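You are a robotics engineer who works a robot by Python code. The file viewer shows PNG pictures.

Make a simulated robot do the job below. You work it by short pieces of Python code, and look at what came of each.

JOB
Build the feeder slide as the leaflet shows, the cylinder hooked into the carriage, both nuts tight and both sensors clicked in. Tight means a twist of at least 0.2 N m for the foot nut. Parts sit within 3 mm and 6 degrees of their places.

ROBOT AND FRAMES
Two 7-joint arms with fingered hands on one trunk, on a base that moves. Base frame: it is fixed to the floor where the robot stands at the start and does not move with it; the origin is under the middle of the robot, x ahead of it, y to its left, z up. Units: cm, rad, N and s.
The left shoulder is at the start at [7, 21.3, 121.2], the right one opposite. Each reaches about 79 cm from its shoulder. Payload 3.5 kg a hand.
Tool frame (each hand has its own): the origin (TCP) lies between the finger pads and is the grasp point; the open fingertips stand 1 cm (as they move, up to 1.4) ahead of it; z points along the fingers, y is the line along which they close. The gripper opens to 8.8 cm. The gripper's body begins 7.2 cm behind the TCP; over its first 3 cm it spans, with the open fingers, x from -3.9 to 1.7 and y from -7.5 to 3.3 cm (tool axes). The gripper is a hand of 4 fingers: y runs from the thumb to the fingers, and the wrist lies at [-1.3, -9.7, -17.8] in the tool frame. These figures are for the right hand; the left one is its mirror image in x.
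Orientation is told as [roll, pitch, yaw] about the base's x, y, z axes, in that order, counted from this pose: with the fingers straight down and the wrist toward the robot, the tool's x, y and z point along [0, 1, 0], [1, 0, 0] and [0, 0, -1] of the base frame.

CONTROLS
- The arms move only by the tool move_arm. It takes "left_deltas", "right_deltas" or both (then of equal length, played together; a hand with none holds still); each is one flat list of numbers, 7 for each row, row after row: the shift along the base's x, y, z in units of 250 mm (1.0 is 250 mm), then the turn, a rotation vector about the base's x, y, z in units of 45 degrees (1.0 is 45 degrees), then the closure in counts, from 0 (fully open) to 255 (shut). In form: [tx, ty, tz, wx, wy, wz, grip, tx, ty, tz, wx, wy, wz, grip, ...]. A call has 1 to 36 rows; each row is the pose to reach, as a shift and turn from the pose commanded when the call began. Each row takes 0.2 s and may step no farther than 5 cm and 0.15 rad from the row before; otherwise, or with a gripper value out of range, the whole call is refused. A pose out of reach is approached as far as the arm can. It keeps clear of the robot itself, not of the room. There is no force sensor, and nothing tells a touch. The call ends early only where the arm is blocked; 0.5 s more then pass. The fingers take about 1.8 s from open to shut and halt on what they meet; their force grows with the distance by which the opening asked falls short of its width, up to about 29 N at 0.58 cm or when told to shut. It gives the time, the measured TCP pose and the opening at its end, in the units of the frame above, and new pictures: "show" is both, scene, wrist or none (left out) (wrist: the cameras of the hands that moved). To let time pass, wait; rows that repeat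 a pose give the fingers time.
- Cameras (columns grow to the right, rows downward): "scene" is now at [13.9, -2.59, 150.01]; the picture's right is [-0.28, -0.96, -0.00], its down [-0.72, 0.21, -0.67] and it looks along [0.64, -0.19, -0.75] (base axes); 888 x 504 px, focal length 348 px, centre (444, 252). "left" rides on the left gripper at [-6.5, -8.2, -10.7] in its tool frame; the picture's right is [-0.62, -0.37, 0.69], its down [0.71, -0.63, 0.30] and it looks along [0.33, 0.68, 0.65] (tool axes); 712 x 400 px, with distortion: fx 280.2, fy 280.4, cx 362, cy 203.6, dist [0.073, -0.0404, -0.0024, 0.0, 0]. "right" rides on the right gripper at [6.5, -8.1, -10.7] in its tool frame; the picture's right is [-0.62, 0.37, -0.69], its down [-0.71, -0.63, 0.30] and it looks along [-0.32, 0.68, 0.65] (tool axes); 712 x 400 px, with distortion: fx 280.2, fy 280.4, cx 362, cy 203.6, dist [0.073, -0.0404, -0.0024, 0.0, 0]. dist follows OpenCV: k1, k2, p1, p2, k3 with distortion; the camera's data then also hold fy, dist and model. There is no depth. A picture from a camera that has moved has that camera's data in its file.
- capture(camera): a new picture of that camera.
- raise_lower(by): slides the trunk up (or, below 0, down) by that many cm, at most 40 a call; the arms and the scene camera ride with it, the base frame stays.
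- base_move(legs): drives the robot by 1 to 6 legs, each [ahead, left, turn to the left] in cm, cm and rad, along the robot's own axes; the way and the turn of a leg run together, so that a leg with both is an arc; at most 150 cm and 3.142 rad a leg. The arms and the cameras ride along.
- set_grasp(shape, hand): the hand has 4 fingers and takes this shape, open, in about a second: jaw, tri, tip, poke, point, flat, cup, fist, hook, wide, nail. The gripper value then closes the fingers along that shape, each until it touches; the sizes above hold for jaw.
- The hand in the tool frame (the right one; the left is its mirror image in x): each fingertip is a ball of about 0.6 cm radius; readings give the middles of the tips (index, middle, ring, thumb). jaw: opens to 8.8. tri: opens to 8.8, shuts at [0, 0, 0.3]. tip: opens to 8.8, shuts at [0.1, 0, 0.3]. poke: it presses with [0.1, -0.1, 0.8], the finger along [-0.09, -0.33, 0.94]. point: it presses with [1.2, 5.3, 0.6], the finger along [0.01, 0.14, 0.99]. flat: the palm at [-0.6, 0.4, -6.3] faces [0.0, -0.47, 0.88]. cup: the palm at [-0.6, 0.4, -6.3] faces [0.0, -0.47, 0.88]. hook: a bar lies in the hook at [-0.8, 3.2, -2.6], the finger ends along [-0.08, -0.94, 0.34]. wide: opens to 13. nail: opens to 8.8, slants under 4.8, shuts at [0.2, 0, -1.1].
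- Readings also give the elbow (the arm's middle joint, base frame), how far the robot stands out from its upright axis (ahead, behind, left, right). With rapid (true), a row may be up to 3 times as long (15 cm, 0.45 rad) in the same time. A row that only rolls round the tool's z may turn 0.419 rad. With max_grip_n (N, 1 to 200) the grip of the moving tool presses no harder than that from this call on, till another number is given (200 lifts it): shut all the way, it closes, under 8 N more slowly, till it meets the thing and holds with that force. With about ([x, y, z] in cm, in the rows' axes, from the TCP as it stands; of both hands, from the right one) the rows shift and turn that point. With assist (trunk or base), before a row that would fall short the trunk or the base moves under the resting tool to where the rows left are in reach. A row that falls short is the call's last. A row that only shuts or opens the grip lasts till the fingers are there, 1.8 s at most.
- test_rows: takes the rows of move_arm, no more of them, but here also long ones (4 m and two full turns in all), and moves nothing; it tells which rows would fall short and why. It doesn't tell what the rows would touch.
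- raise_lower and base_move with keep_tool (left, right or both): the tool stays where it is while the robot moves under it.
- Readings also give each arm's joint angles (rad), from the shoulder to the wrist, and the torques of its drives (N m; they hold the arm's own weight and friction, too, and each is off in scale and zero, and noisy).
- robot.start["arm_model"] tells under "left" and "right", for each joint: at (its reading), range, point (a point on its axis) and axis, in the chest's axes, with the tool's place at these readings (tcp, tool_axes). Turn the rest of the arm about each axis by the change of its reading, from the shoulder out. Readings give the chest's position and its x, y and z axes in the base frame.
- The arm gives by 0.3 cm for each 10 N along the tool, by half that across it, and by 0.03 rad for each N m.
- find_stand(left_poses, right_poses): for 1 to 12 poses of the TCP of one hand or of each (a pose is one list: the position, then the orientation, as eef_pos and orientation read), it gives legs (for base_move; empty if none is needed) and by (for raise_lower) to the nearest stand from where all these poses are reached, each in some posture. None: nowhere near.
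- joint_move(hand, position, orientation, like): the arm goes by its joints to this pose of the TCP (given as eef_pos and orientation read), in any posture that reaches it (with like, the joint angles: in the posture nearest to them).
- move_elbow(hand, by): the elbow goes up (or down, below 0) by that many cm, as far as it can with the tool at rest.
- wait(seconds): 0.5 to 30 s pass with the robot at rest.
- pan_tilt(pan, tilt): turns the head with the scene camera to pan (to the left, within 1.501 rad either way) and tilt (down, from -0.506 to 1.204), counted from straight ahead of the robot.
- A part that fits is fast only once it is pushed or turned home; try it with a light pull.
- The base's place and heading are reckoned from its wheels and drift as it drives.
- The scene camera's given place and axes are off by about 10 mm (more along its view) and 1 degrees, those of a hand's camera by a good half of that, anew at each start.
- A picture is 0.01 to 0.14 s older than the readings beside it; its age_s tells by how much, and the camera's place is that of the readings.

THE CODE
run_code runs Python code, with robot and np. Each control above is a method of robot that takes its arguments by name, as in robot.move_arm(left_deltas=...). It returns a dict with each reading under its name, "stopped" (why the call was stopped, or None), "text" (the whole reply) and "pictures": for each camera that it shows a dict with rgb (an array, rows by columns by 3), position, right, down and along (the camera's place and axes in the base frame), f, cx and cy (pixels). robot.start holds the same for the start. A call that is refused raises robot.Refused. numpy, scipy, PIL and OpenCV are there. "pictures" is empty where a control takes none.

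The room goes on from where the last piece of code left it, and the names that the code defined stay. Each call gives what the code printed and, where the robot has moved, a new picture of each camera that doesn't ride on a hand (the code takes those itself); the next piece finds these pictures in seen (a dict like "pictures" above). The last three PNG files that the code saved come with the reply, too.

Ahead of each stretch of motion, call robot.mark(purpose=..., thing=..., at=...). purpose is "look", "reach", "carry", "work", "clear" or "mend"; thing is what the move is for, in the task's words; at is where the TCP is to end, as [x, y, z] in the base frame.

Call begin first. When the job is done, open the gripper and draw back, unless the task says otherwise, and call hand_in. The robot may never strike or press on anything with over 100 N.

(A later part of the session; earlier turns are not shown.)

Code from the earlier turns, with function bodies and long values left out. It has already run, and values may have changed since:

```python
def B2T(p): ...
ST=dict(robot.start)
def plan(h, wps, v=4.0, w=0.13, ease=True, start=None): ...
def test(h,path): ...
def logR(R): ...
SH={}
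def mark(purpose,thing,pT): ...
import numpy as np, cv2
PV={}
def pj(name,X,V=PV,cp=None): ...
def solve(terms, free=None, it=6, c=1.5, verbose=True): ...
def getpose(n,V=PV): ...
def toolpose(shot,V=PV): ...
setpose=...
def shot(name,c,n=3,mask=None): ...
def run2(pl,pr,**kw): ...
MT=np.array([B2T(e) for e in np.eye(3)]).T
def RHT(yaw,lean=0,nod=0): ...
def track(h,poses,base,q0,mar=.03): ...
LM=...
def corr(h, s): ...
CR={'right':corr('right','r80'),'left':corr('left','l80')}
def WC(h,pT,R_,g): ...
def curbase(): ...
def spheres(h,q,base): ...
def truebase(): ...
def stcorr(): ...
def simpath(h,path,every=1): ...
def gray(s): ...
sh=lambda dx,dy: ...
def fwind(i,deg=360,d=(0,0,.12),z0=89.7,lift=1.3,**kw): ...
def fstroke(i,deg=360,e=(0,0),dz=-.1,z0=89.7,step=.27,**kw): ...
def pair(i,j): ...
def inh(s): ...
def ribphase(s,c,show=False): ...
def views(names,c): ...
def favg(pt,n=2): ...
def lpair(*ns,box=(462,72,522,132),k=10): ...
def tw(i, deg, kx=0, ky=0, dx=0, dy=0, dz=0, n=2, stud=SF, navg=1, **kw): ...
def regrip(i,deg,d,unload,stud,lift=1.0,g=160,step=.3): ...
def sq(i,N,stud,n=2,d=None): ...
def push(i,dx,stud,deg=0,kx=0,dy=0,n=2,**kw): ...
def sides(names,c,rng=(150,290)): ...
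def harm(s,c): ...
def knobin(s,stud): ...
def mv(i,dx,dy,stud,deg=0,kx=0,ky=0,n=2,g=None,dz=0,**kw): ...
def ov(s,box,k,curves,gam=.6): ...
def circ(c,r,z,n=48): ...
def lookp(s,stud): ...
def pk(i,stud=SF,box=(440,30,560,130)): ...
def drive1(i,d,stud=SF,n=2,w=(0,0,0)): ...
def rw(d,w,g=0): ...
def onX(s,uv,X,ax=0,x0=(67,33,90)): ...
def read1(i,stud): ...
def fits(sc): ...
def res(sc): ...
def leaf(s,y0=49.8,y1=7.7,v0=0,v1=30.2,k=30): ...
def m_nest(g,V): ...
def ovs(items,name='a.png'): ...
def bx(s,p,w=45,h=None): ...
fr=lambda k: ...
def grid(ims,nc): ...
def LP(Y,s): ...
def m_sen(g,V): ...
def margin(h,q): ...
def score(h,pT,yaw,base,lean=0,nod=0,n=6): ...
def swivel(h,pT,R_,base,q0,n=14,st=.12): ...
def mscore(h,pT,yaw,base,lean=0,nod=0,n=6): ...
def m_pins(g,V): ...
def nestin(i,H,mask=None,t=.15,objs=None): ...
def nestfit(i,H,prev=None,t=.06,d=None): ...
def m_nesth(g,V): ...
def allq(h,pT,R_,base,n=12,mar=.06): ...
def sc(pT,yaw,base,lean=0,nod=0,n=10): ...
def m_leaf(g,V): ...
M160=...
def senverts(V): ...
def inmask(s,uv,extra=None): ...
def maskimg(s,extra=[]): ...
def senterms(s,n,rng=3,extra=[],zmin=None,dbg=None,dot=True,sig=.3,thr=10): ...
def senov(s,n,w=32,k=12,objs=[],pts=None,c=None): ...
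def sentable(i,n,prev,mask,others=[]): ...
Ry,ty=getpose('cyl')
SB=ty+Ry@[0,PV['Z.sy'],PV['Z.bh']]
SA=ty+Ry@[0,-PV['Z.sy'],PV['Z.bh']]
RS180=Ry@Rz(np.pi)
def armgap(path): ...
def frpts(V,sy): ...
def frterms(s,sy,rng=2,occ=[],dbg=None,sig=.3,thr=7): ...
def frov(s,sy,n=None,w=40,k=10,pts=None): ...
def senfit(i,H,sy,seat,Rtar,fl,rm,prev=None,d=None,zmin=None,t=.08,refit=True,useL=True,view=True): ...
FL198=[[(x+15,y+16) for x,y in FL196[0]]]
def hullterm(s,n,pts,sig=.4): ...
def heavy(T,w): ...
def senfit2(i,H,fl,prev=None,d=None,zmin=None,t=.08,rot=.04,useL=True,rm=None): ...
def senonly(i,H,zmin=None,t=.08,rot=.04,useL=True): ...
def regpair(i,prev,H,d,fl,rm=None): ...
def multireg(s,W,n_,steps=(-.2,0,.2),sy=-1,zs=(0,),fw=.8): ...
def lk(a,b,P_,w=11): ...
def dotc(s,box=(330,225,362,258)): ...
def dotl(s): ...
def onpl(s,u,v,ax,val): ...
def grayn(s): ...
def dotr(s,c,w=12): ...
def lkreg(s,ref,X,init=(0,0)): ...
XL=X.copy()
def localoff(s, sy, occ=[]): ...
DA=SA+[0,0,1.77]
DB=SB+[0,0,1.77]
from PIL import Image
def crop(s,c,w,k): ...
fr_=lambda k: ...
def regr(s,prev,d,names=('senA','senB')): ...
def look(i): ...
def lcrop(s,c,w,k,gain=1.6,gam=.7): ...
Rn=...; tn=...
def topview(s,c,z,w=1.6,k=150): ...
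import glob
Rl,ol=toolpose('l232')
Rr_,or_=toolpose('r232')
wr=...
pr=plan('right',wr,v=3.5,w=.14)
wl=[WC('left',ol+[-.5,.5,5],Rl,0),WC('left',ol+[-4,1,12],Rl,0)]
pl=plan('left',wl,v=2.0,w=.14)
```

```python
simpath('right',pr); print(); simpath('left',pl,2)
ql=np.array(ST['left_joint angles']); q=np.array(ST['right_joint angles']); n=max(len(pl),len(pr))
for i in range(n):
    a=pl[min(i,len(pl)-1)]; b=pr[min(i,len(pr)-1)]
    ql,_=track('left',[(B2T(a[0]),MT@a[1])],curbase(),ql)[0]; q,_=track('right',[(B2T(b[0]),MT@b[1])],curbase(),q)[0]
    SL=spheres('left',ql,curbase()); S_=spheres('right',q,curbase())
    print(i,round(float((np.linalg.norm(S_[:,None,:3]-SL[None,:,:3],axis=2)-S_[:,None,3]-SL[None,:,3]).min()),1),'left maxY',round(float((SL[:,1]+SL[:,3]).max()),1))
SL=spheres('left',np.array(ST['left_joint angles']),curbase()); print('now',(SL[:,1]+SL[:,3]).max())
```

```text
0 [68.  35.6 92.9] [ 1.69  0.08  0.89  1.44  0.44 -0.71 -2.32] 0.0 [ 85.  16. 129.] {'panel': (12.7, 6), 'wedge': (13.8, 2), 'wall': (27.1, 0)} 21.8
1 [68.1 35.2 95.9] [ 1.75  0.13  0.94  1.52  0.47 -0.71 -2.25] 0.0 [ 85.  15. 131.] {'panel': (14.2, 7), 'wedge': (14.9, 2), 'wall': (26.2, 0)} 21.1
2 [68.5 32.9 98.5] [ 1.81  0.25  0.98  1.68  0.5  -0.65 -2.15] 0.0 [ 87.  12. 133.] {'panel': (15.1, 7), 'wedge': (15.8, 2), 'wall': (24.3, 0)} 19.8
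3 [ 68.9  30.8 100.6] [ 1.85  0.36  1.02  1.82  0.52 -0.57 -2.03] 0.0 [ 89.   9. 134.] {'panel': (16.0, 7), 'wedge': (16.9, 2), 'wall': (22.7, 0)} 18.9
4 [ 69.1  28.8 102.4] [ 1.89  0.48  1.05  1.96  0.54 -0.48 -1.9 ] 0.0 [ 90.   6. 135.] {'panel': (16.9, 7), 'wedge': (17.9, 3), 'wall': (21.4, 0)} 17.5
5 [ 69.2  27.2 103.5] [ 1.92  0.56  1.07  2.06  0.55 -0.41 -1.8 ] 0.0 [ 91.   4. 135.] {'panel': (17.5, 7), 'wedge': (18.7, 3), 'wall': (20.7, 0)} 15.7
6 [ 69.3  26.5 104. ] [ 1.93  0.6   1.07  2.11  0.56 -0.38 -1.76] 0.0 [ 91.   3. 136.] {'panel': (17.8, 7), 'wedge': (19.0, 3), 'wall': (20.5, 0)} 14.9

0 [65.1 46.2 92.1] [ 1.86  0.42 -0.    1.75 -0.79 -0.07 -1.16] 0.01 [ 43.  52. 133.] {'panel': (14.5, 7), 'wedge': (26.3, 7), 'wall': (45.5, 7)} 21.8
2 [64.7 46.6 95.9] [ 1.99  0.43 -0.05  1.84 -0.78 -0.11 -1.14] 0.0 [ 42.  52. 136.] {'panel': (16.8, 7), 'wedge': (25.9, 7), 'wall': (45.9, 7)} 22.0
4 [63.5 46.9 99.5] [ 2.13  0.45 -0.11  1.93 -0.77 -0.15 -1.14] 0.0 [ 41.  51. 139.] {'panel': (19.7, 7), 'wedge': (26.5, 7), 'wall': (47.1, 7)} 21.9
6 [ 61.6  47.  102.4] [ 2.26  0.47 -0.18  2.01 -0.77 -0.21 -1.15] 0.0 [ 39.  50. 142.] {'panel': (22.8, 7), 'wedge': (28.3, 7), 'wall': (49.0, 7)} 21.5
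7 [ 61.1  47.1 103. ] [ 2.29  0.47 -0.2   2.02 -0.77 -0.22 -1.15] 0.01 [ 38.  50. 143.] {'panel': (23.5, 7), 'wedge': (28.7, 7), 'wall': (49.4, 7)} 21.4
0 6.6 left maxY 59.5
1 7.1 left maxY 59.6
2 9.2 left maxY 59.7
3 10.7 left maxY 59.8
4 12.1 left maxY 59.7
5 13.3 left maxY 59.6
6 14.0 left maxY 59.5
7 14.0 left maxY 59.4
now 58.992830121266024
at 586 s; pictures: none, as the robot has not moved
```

```python
wl=[WC('left',ol+[-.5,0,5],Rl,0),WC('left',ol+[-4,-.3,12],Rl,0)]
pl=plan('left',wl,v=2.3,w=.14); print(len(pl),len(pr))
mark('clear','feeder slide',[69,26,104])
r=run2(pl,pr)
shot('r233','right',5); shot('l233','left',5); shot('s233','scene',5)
Image.fromarray(np.clip(np.hstack([SH['l233']['rgb'],SH['r233']['rgb']]),0,255).astype(np.uint8)).save('b.png')
im=Image.fromarray(np.clip(SH['s233']['rgb'],0,255).astype(np.uint8)).crop((350,230,690,470)).resize((1700,1200),Image.BICUBIC); im.save('a.png')
```

```text
8 7
left T [ 61.27  45.67 103.08] rpy(deg) [-16.5 -12.3  -5.7] w 8.8 q [2.316, 0.456, -0.208, 2.107, -0.77, -0.162, -1.183] elbowT [ 39.  49. 143.] tau [10.44, -3.73, 2.07, -2.09, -1.08, 0.13, 0.14] t 588.8
right T [ 69.11  26.38 104.07] rpy(deg) [  4.9  -0.1 150.5] w 8.11 q [1.96, 0.6, 1.049, 2.143, 0.531, -0.365, -1.738] elbowT [ 91.   2. 136.] tau [11.58, -0.98, 4.17, -0.88, -0.62, -0.07, 0.03] t 588.8
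at 592 s; pictures: scene, b.png, a.png
```

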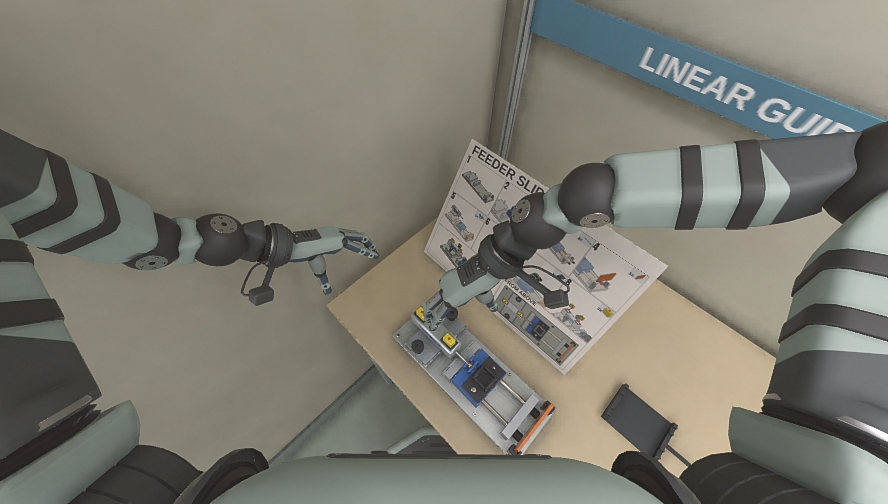

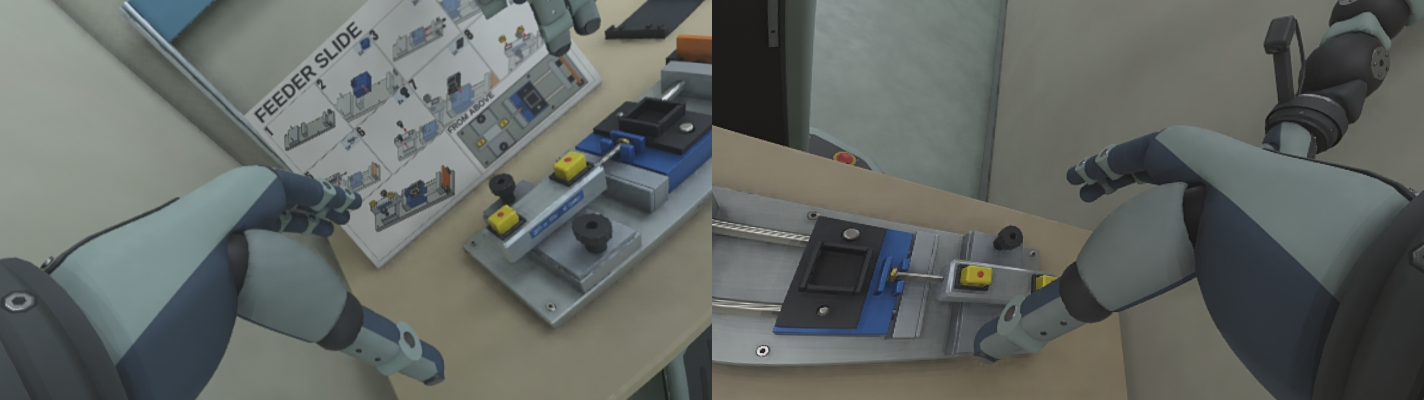

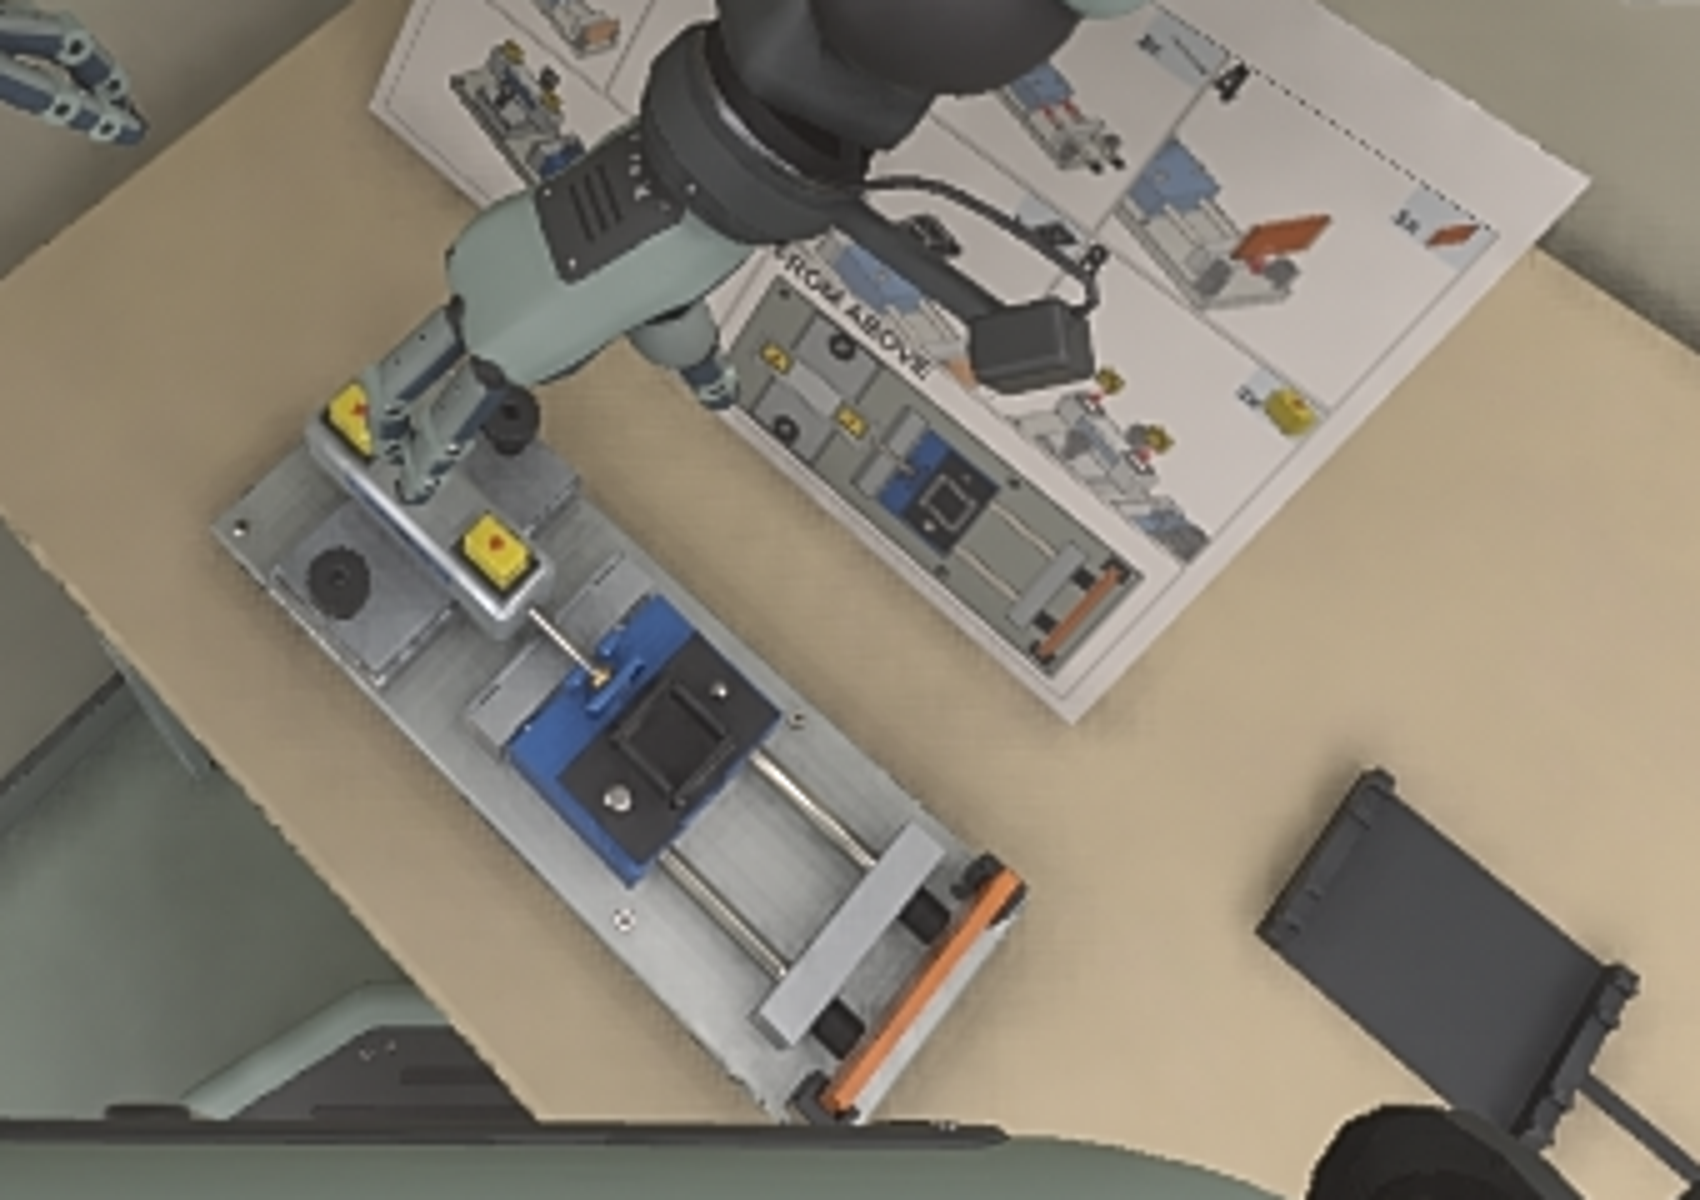

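```python
a=Image.fromarray(np.clip(SH['r233']['rgb']*1.35,0,255).astype(np.uint8)).crop((0,180,380,380)).resize((1900,1000),Image.BICUBIC); a.save('a.png')
b=Image.fromarray(np.clip(SH['l233']['rgb']*1.35,0,255).astype(np.uint8)).crop((430,20,712,340)).resize((1410,1600),Image.BICUBIC); b.save('b.png')
print([k for k in SH if k[0]=='s'])
```

```text
['s1', 's2', 's3', 's6', 's7', 's8', 's10', 's12', 's14', 's15', 's18', 's22', 's23', 's24', 's25', 's26', 's28', 's29', 's30', 's31', 's45', 's48', 's51', 's55', 's56', 's66', 's67', 's76', 's79', 's80', 's81', 's86', 's86b', 's81x', 's87', 's88', 's91', 's129', 's182', 's183', 's187', 's192', 's210', 's219', 's233']
at 592 s; pictures: a.png, b.png
```

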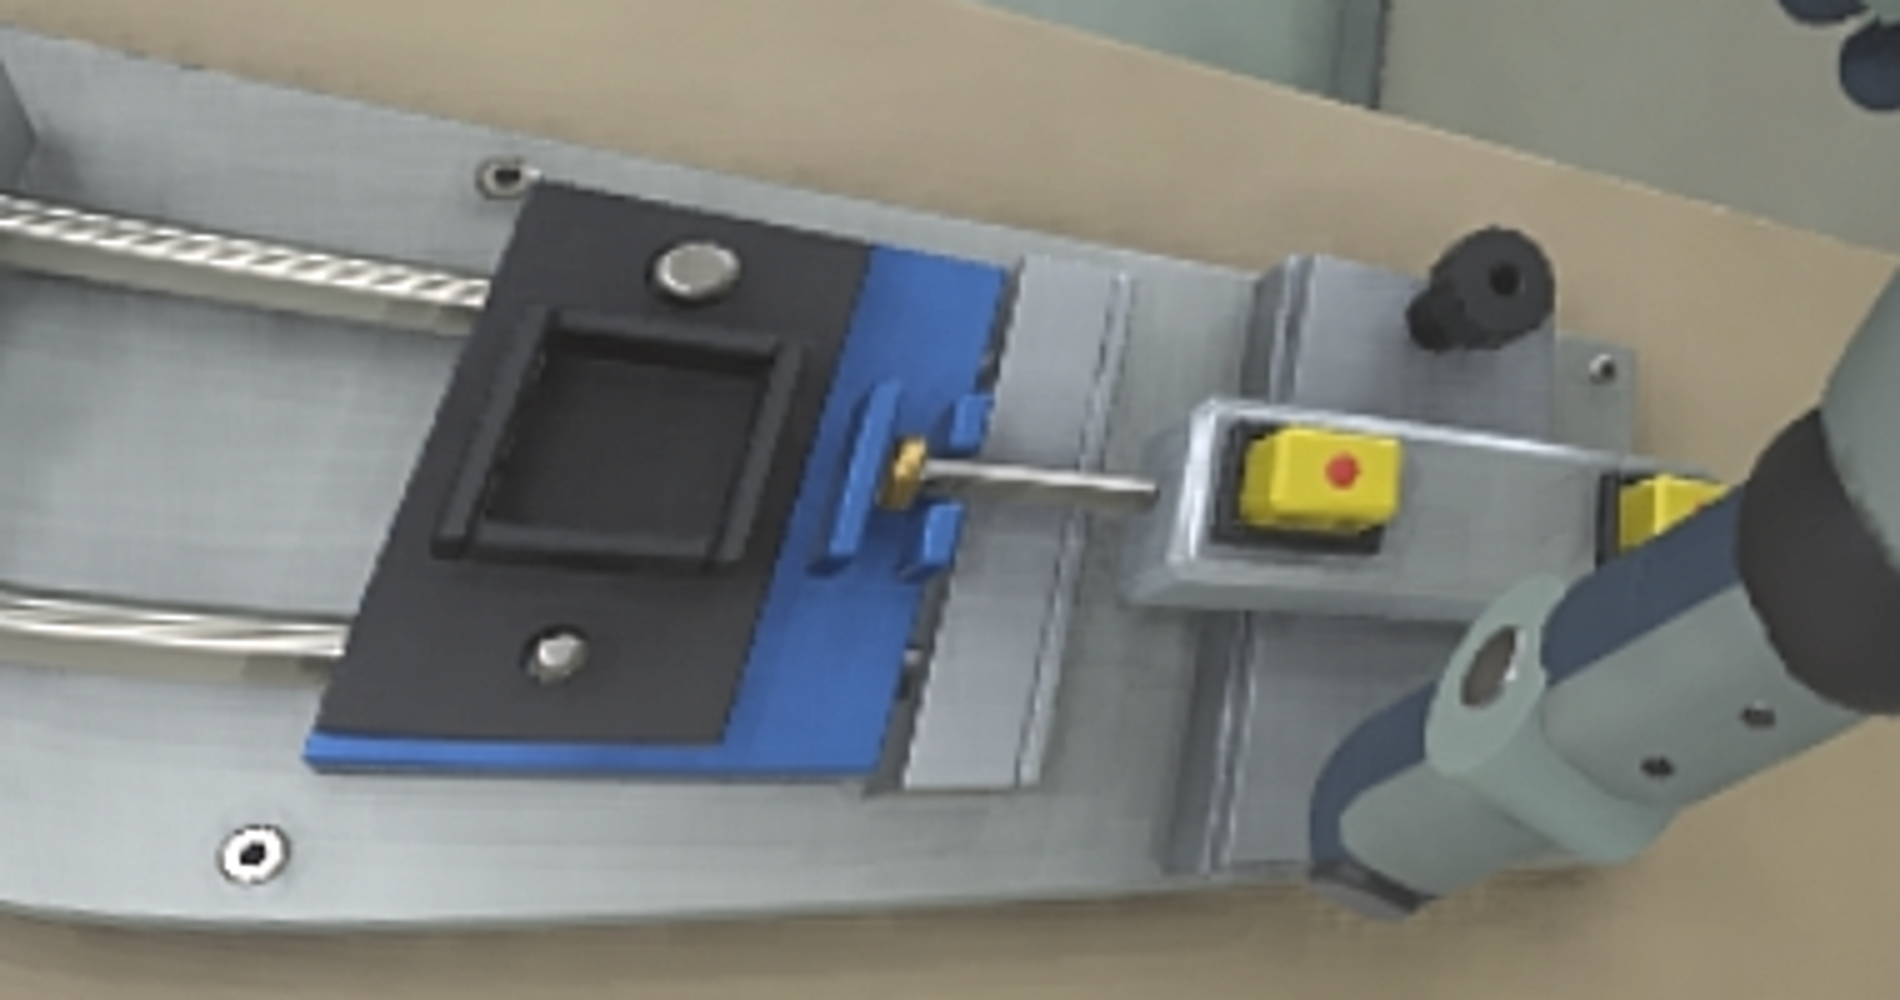

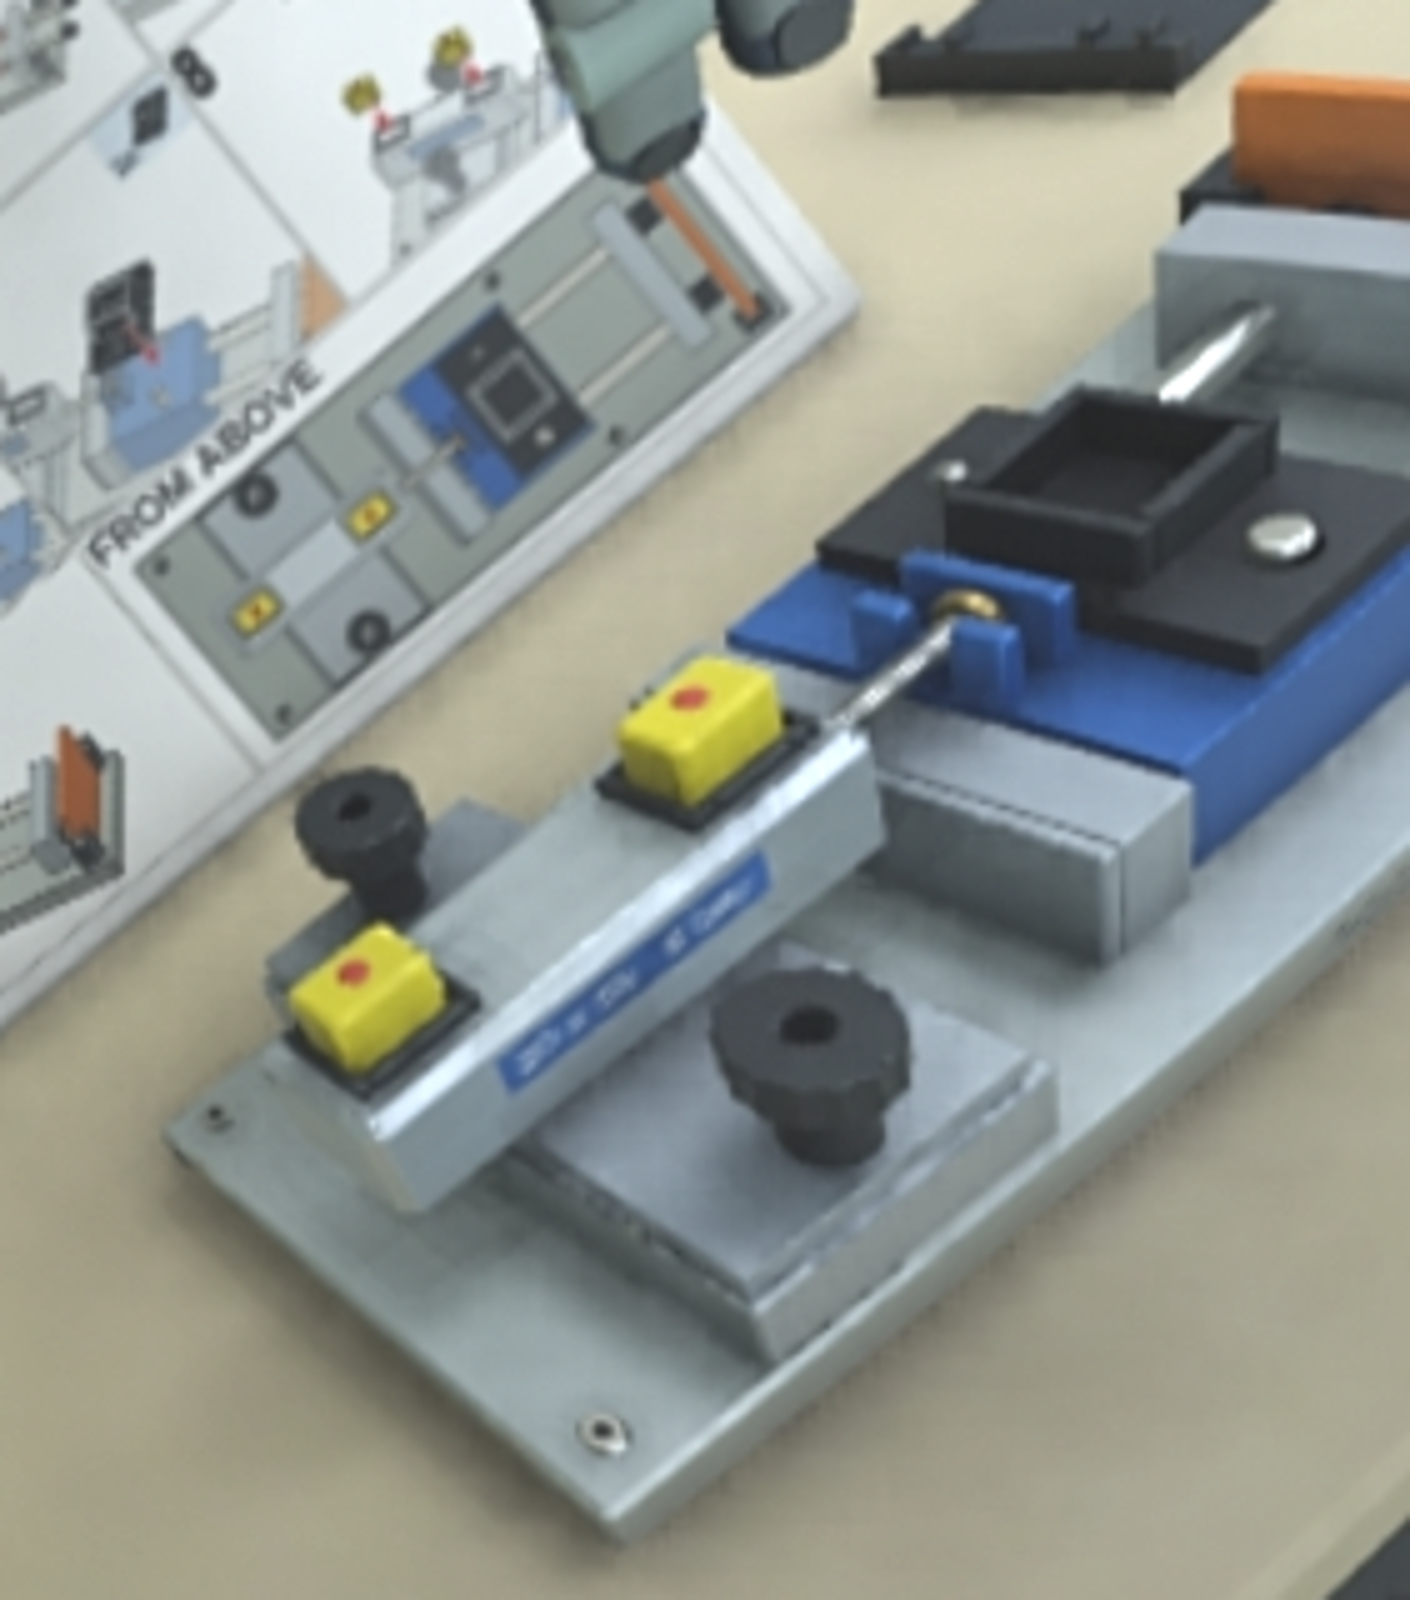

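View scene0.png

```text
The path scene0.png is not an absolute path, it should start with `/`. Maybe you meant /scene0.png?
```

```python
ims=[Image.fromarray(np.clip(x,0,255).astype(np.uint8)) for x in (robot.start['pictures']['scene']['rgb'],SH['s2']['rgb'],SH['s210']['rgb'],SH['s233']['rgb'])]
grid(ims,2).save('a.png')
print(ST['right_gripper_width'])
```

```text
8.11
at 592 s; pictures: a.png
```

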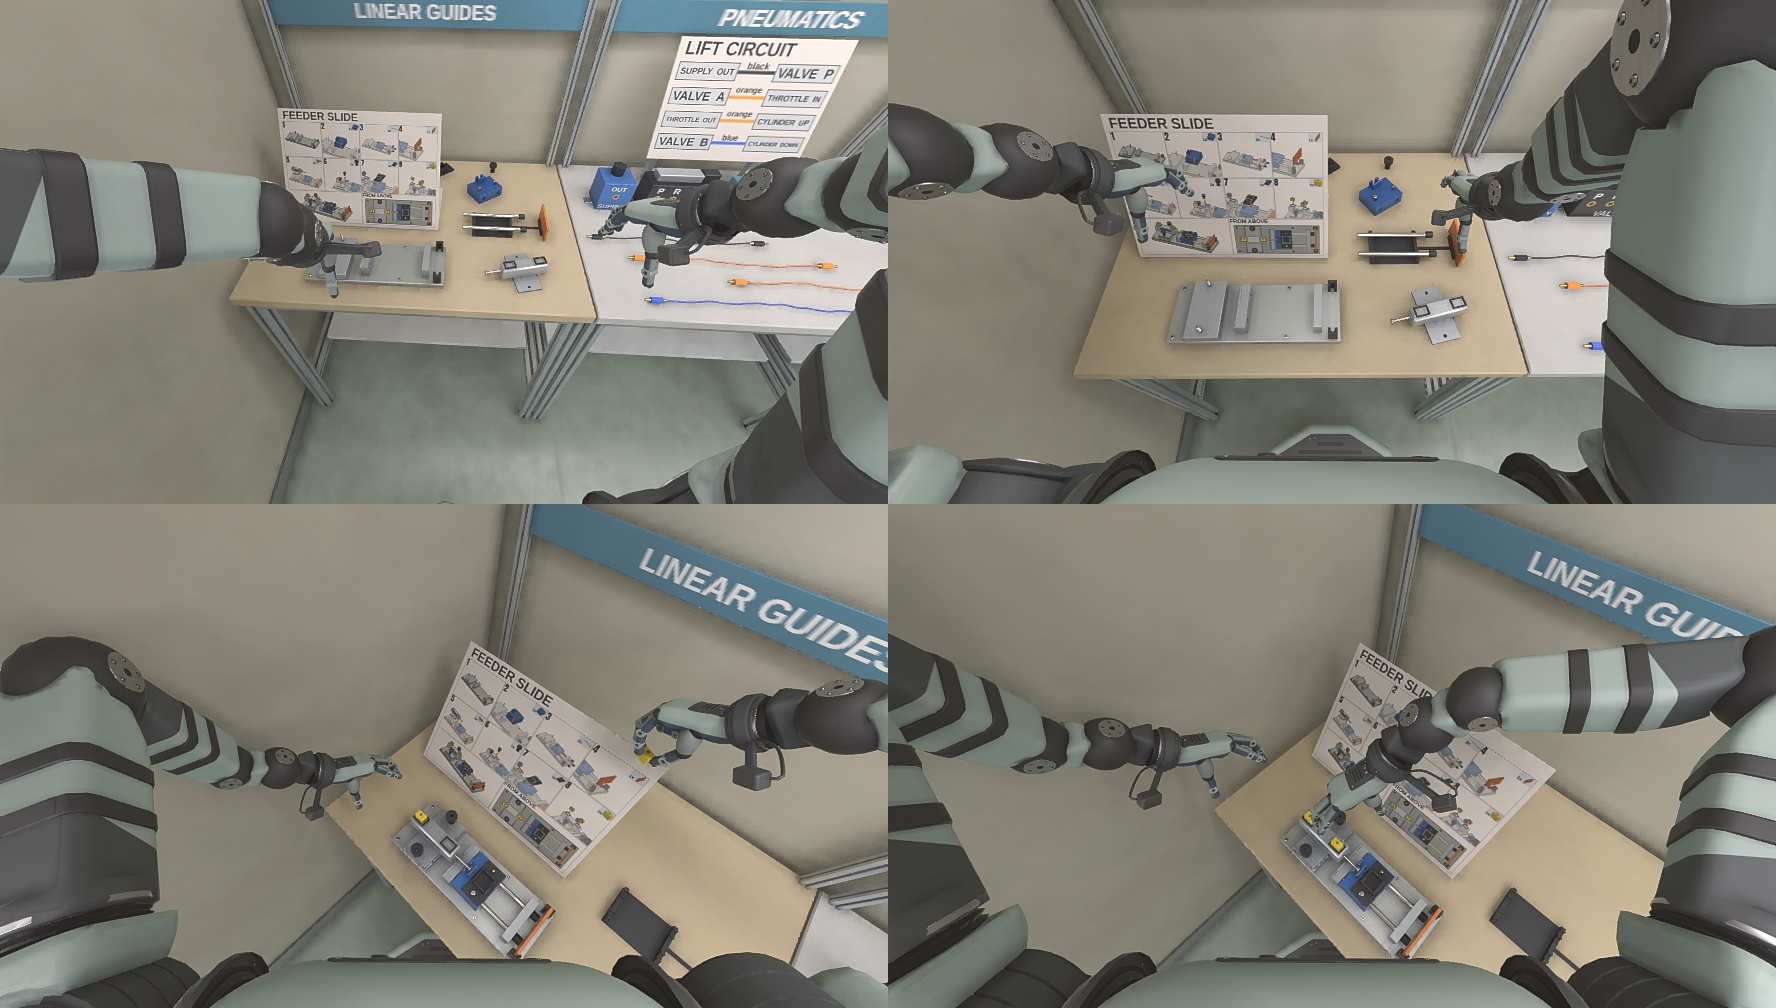

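Request:
hand_in()

```text
Handed in.
```

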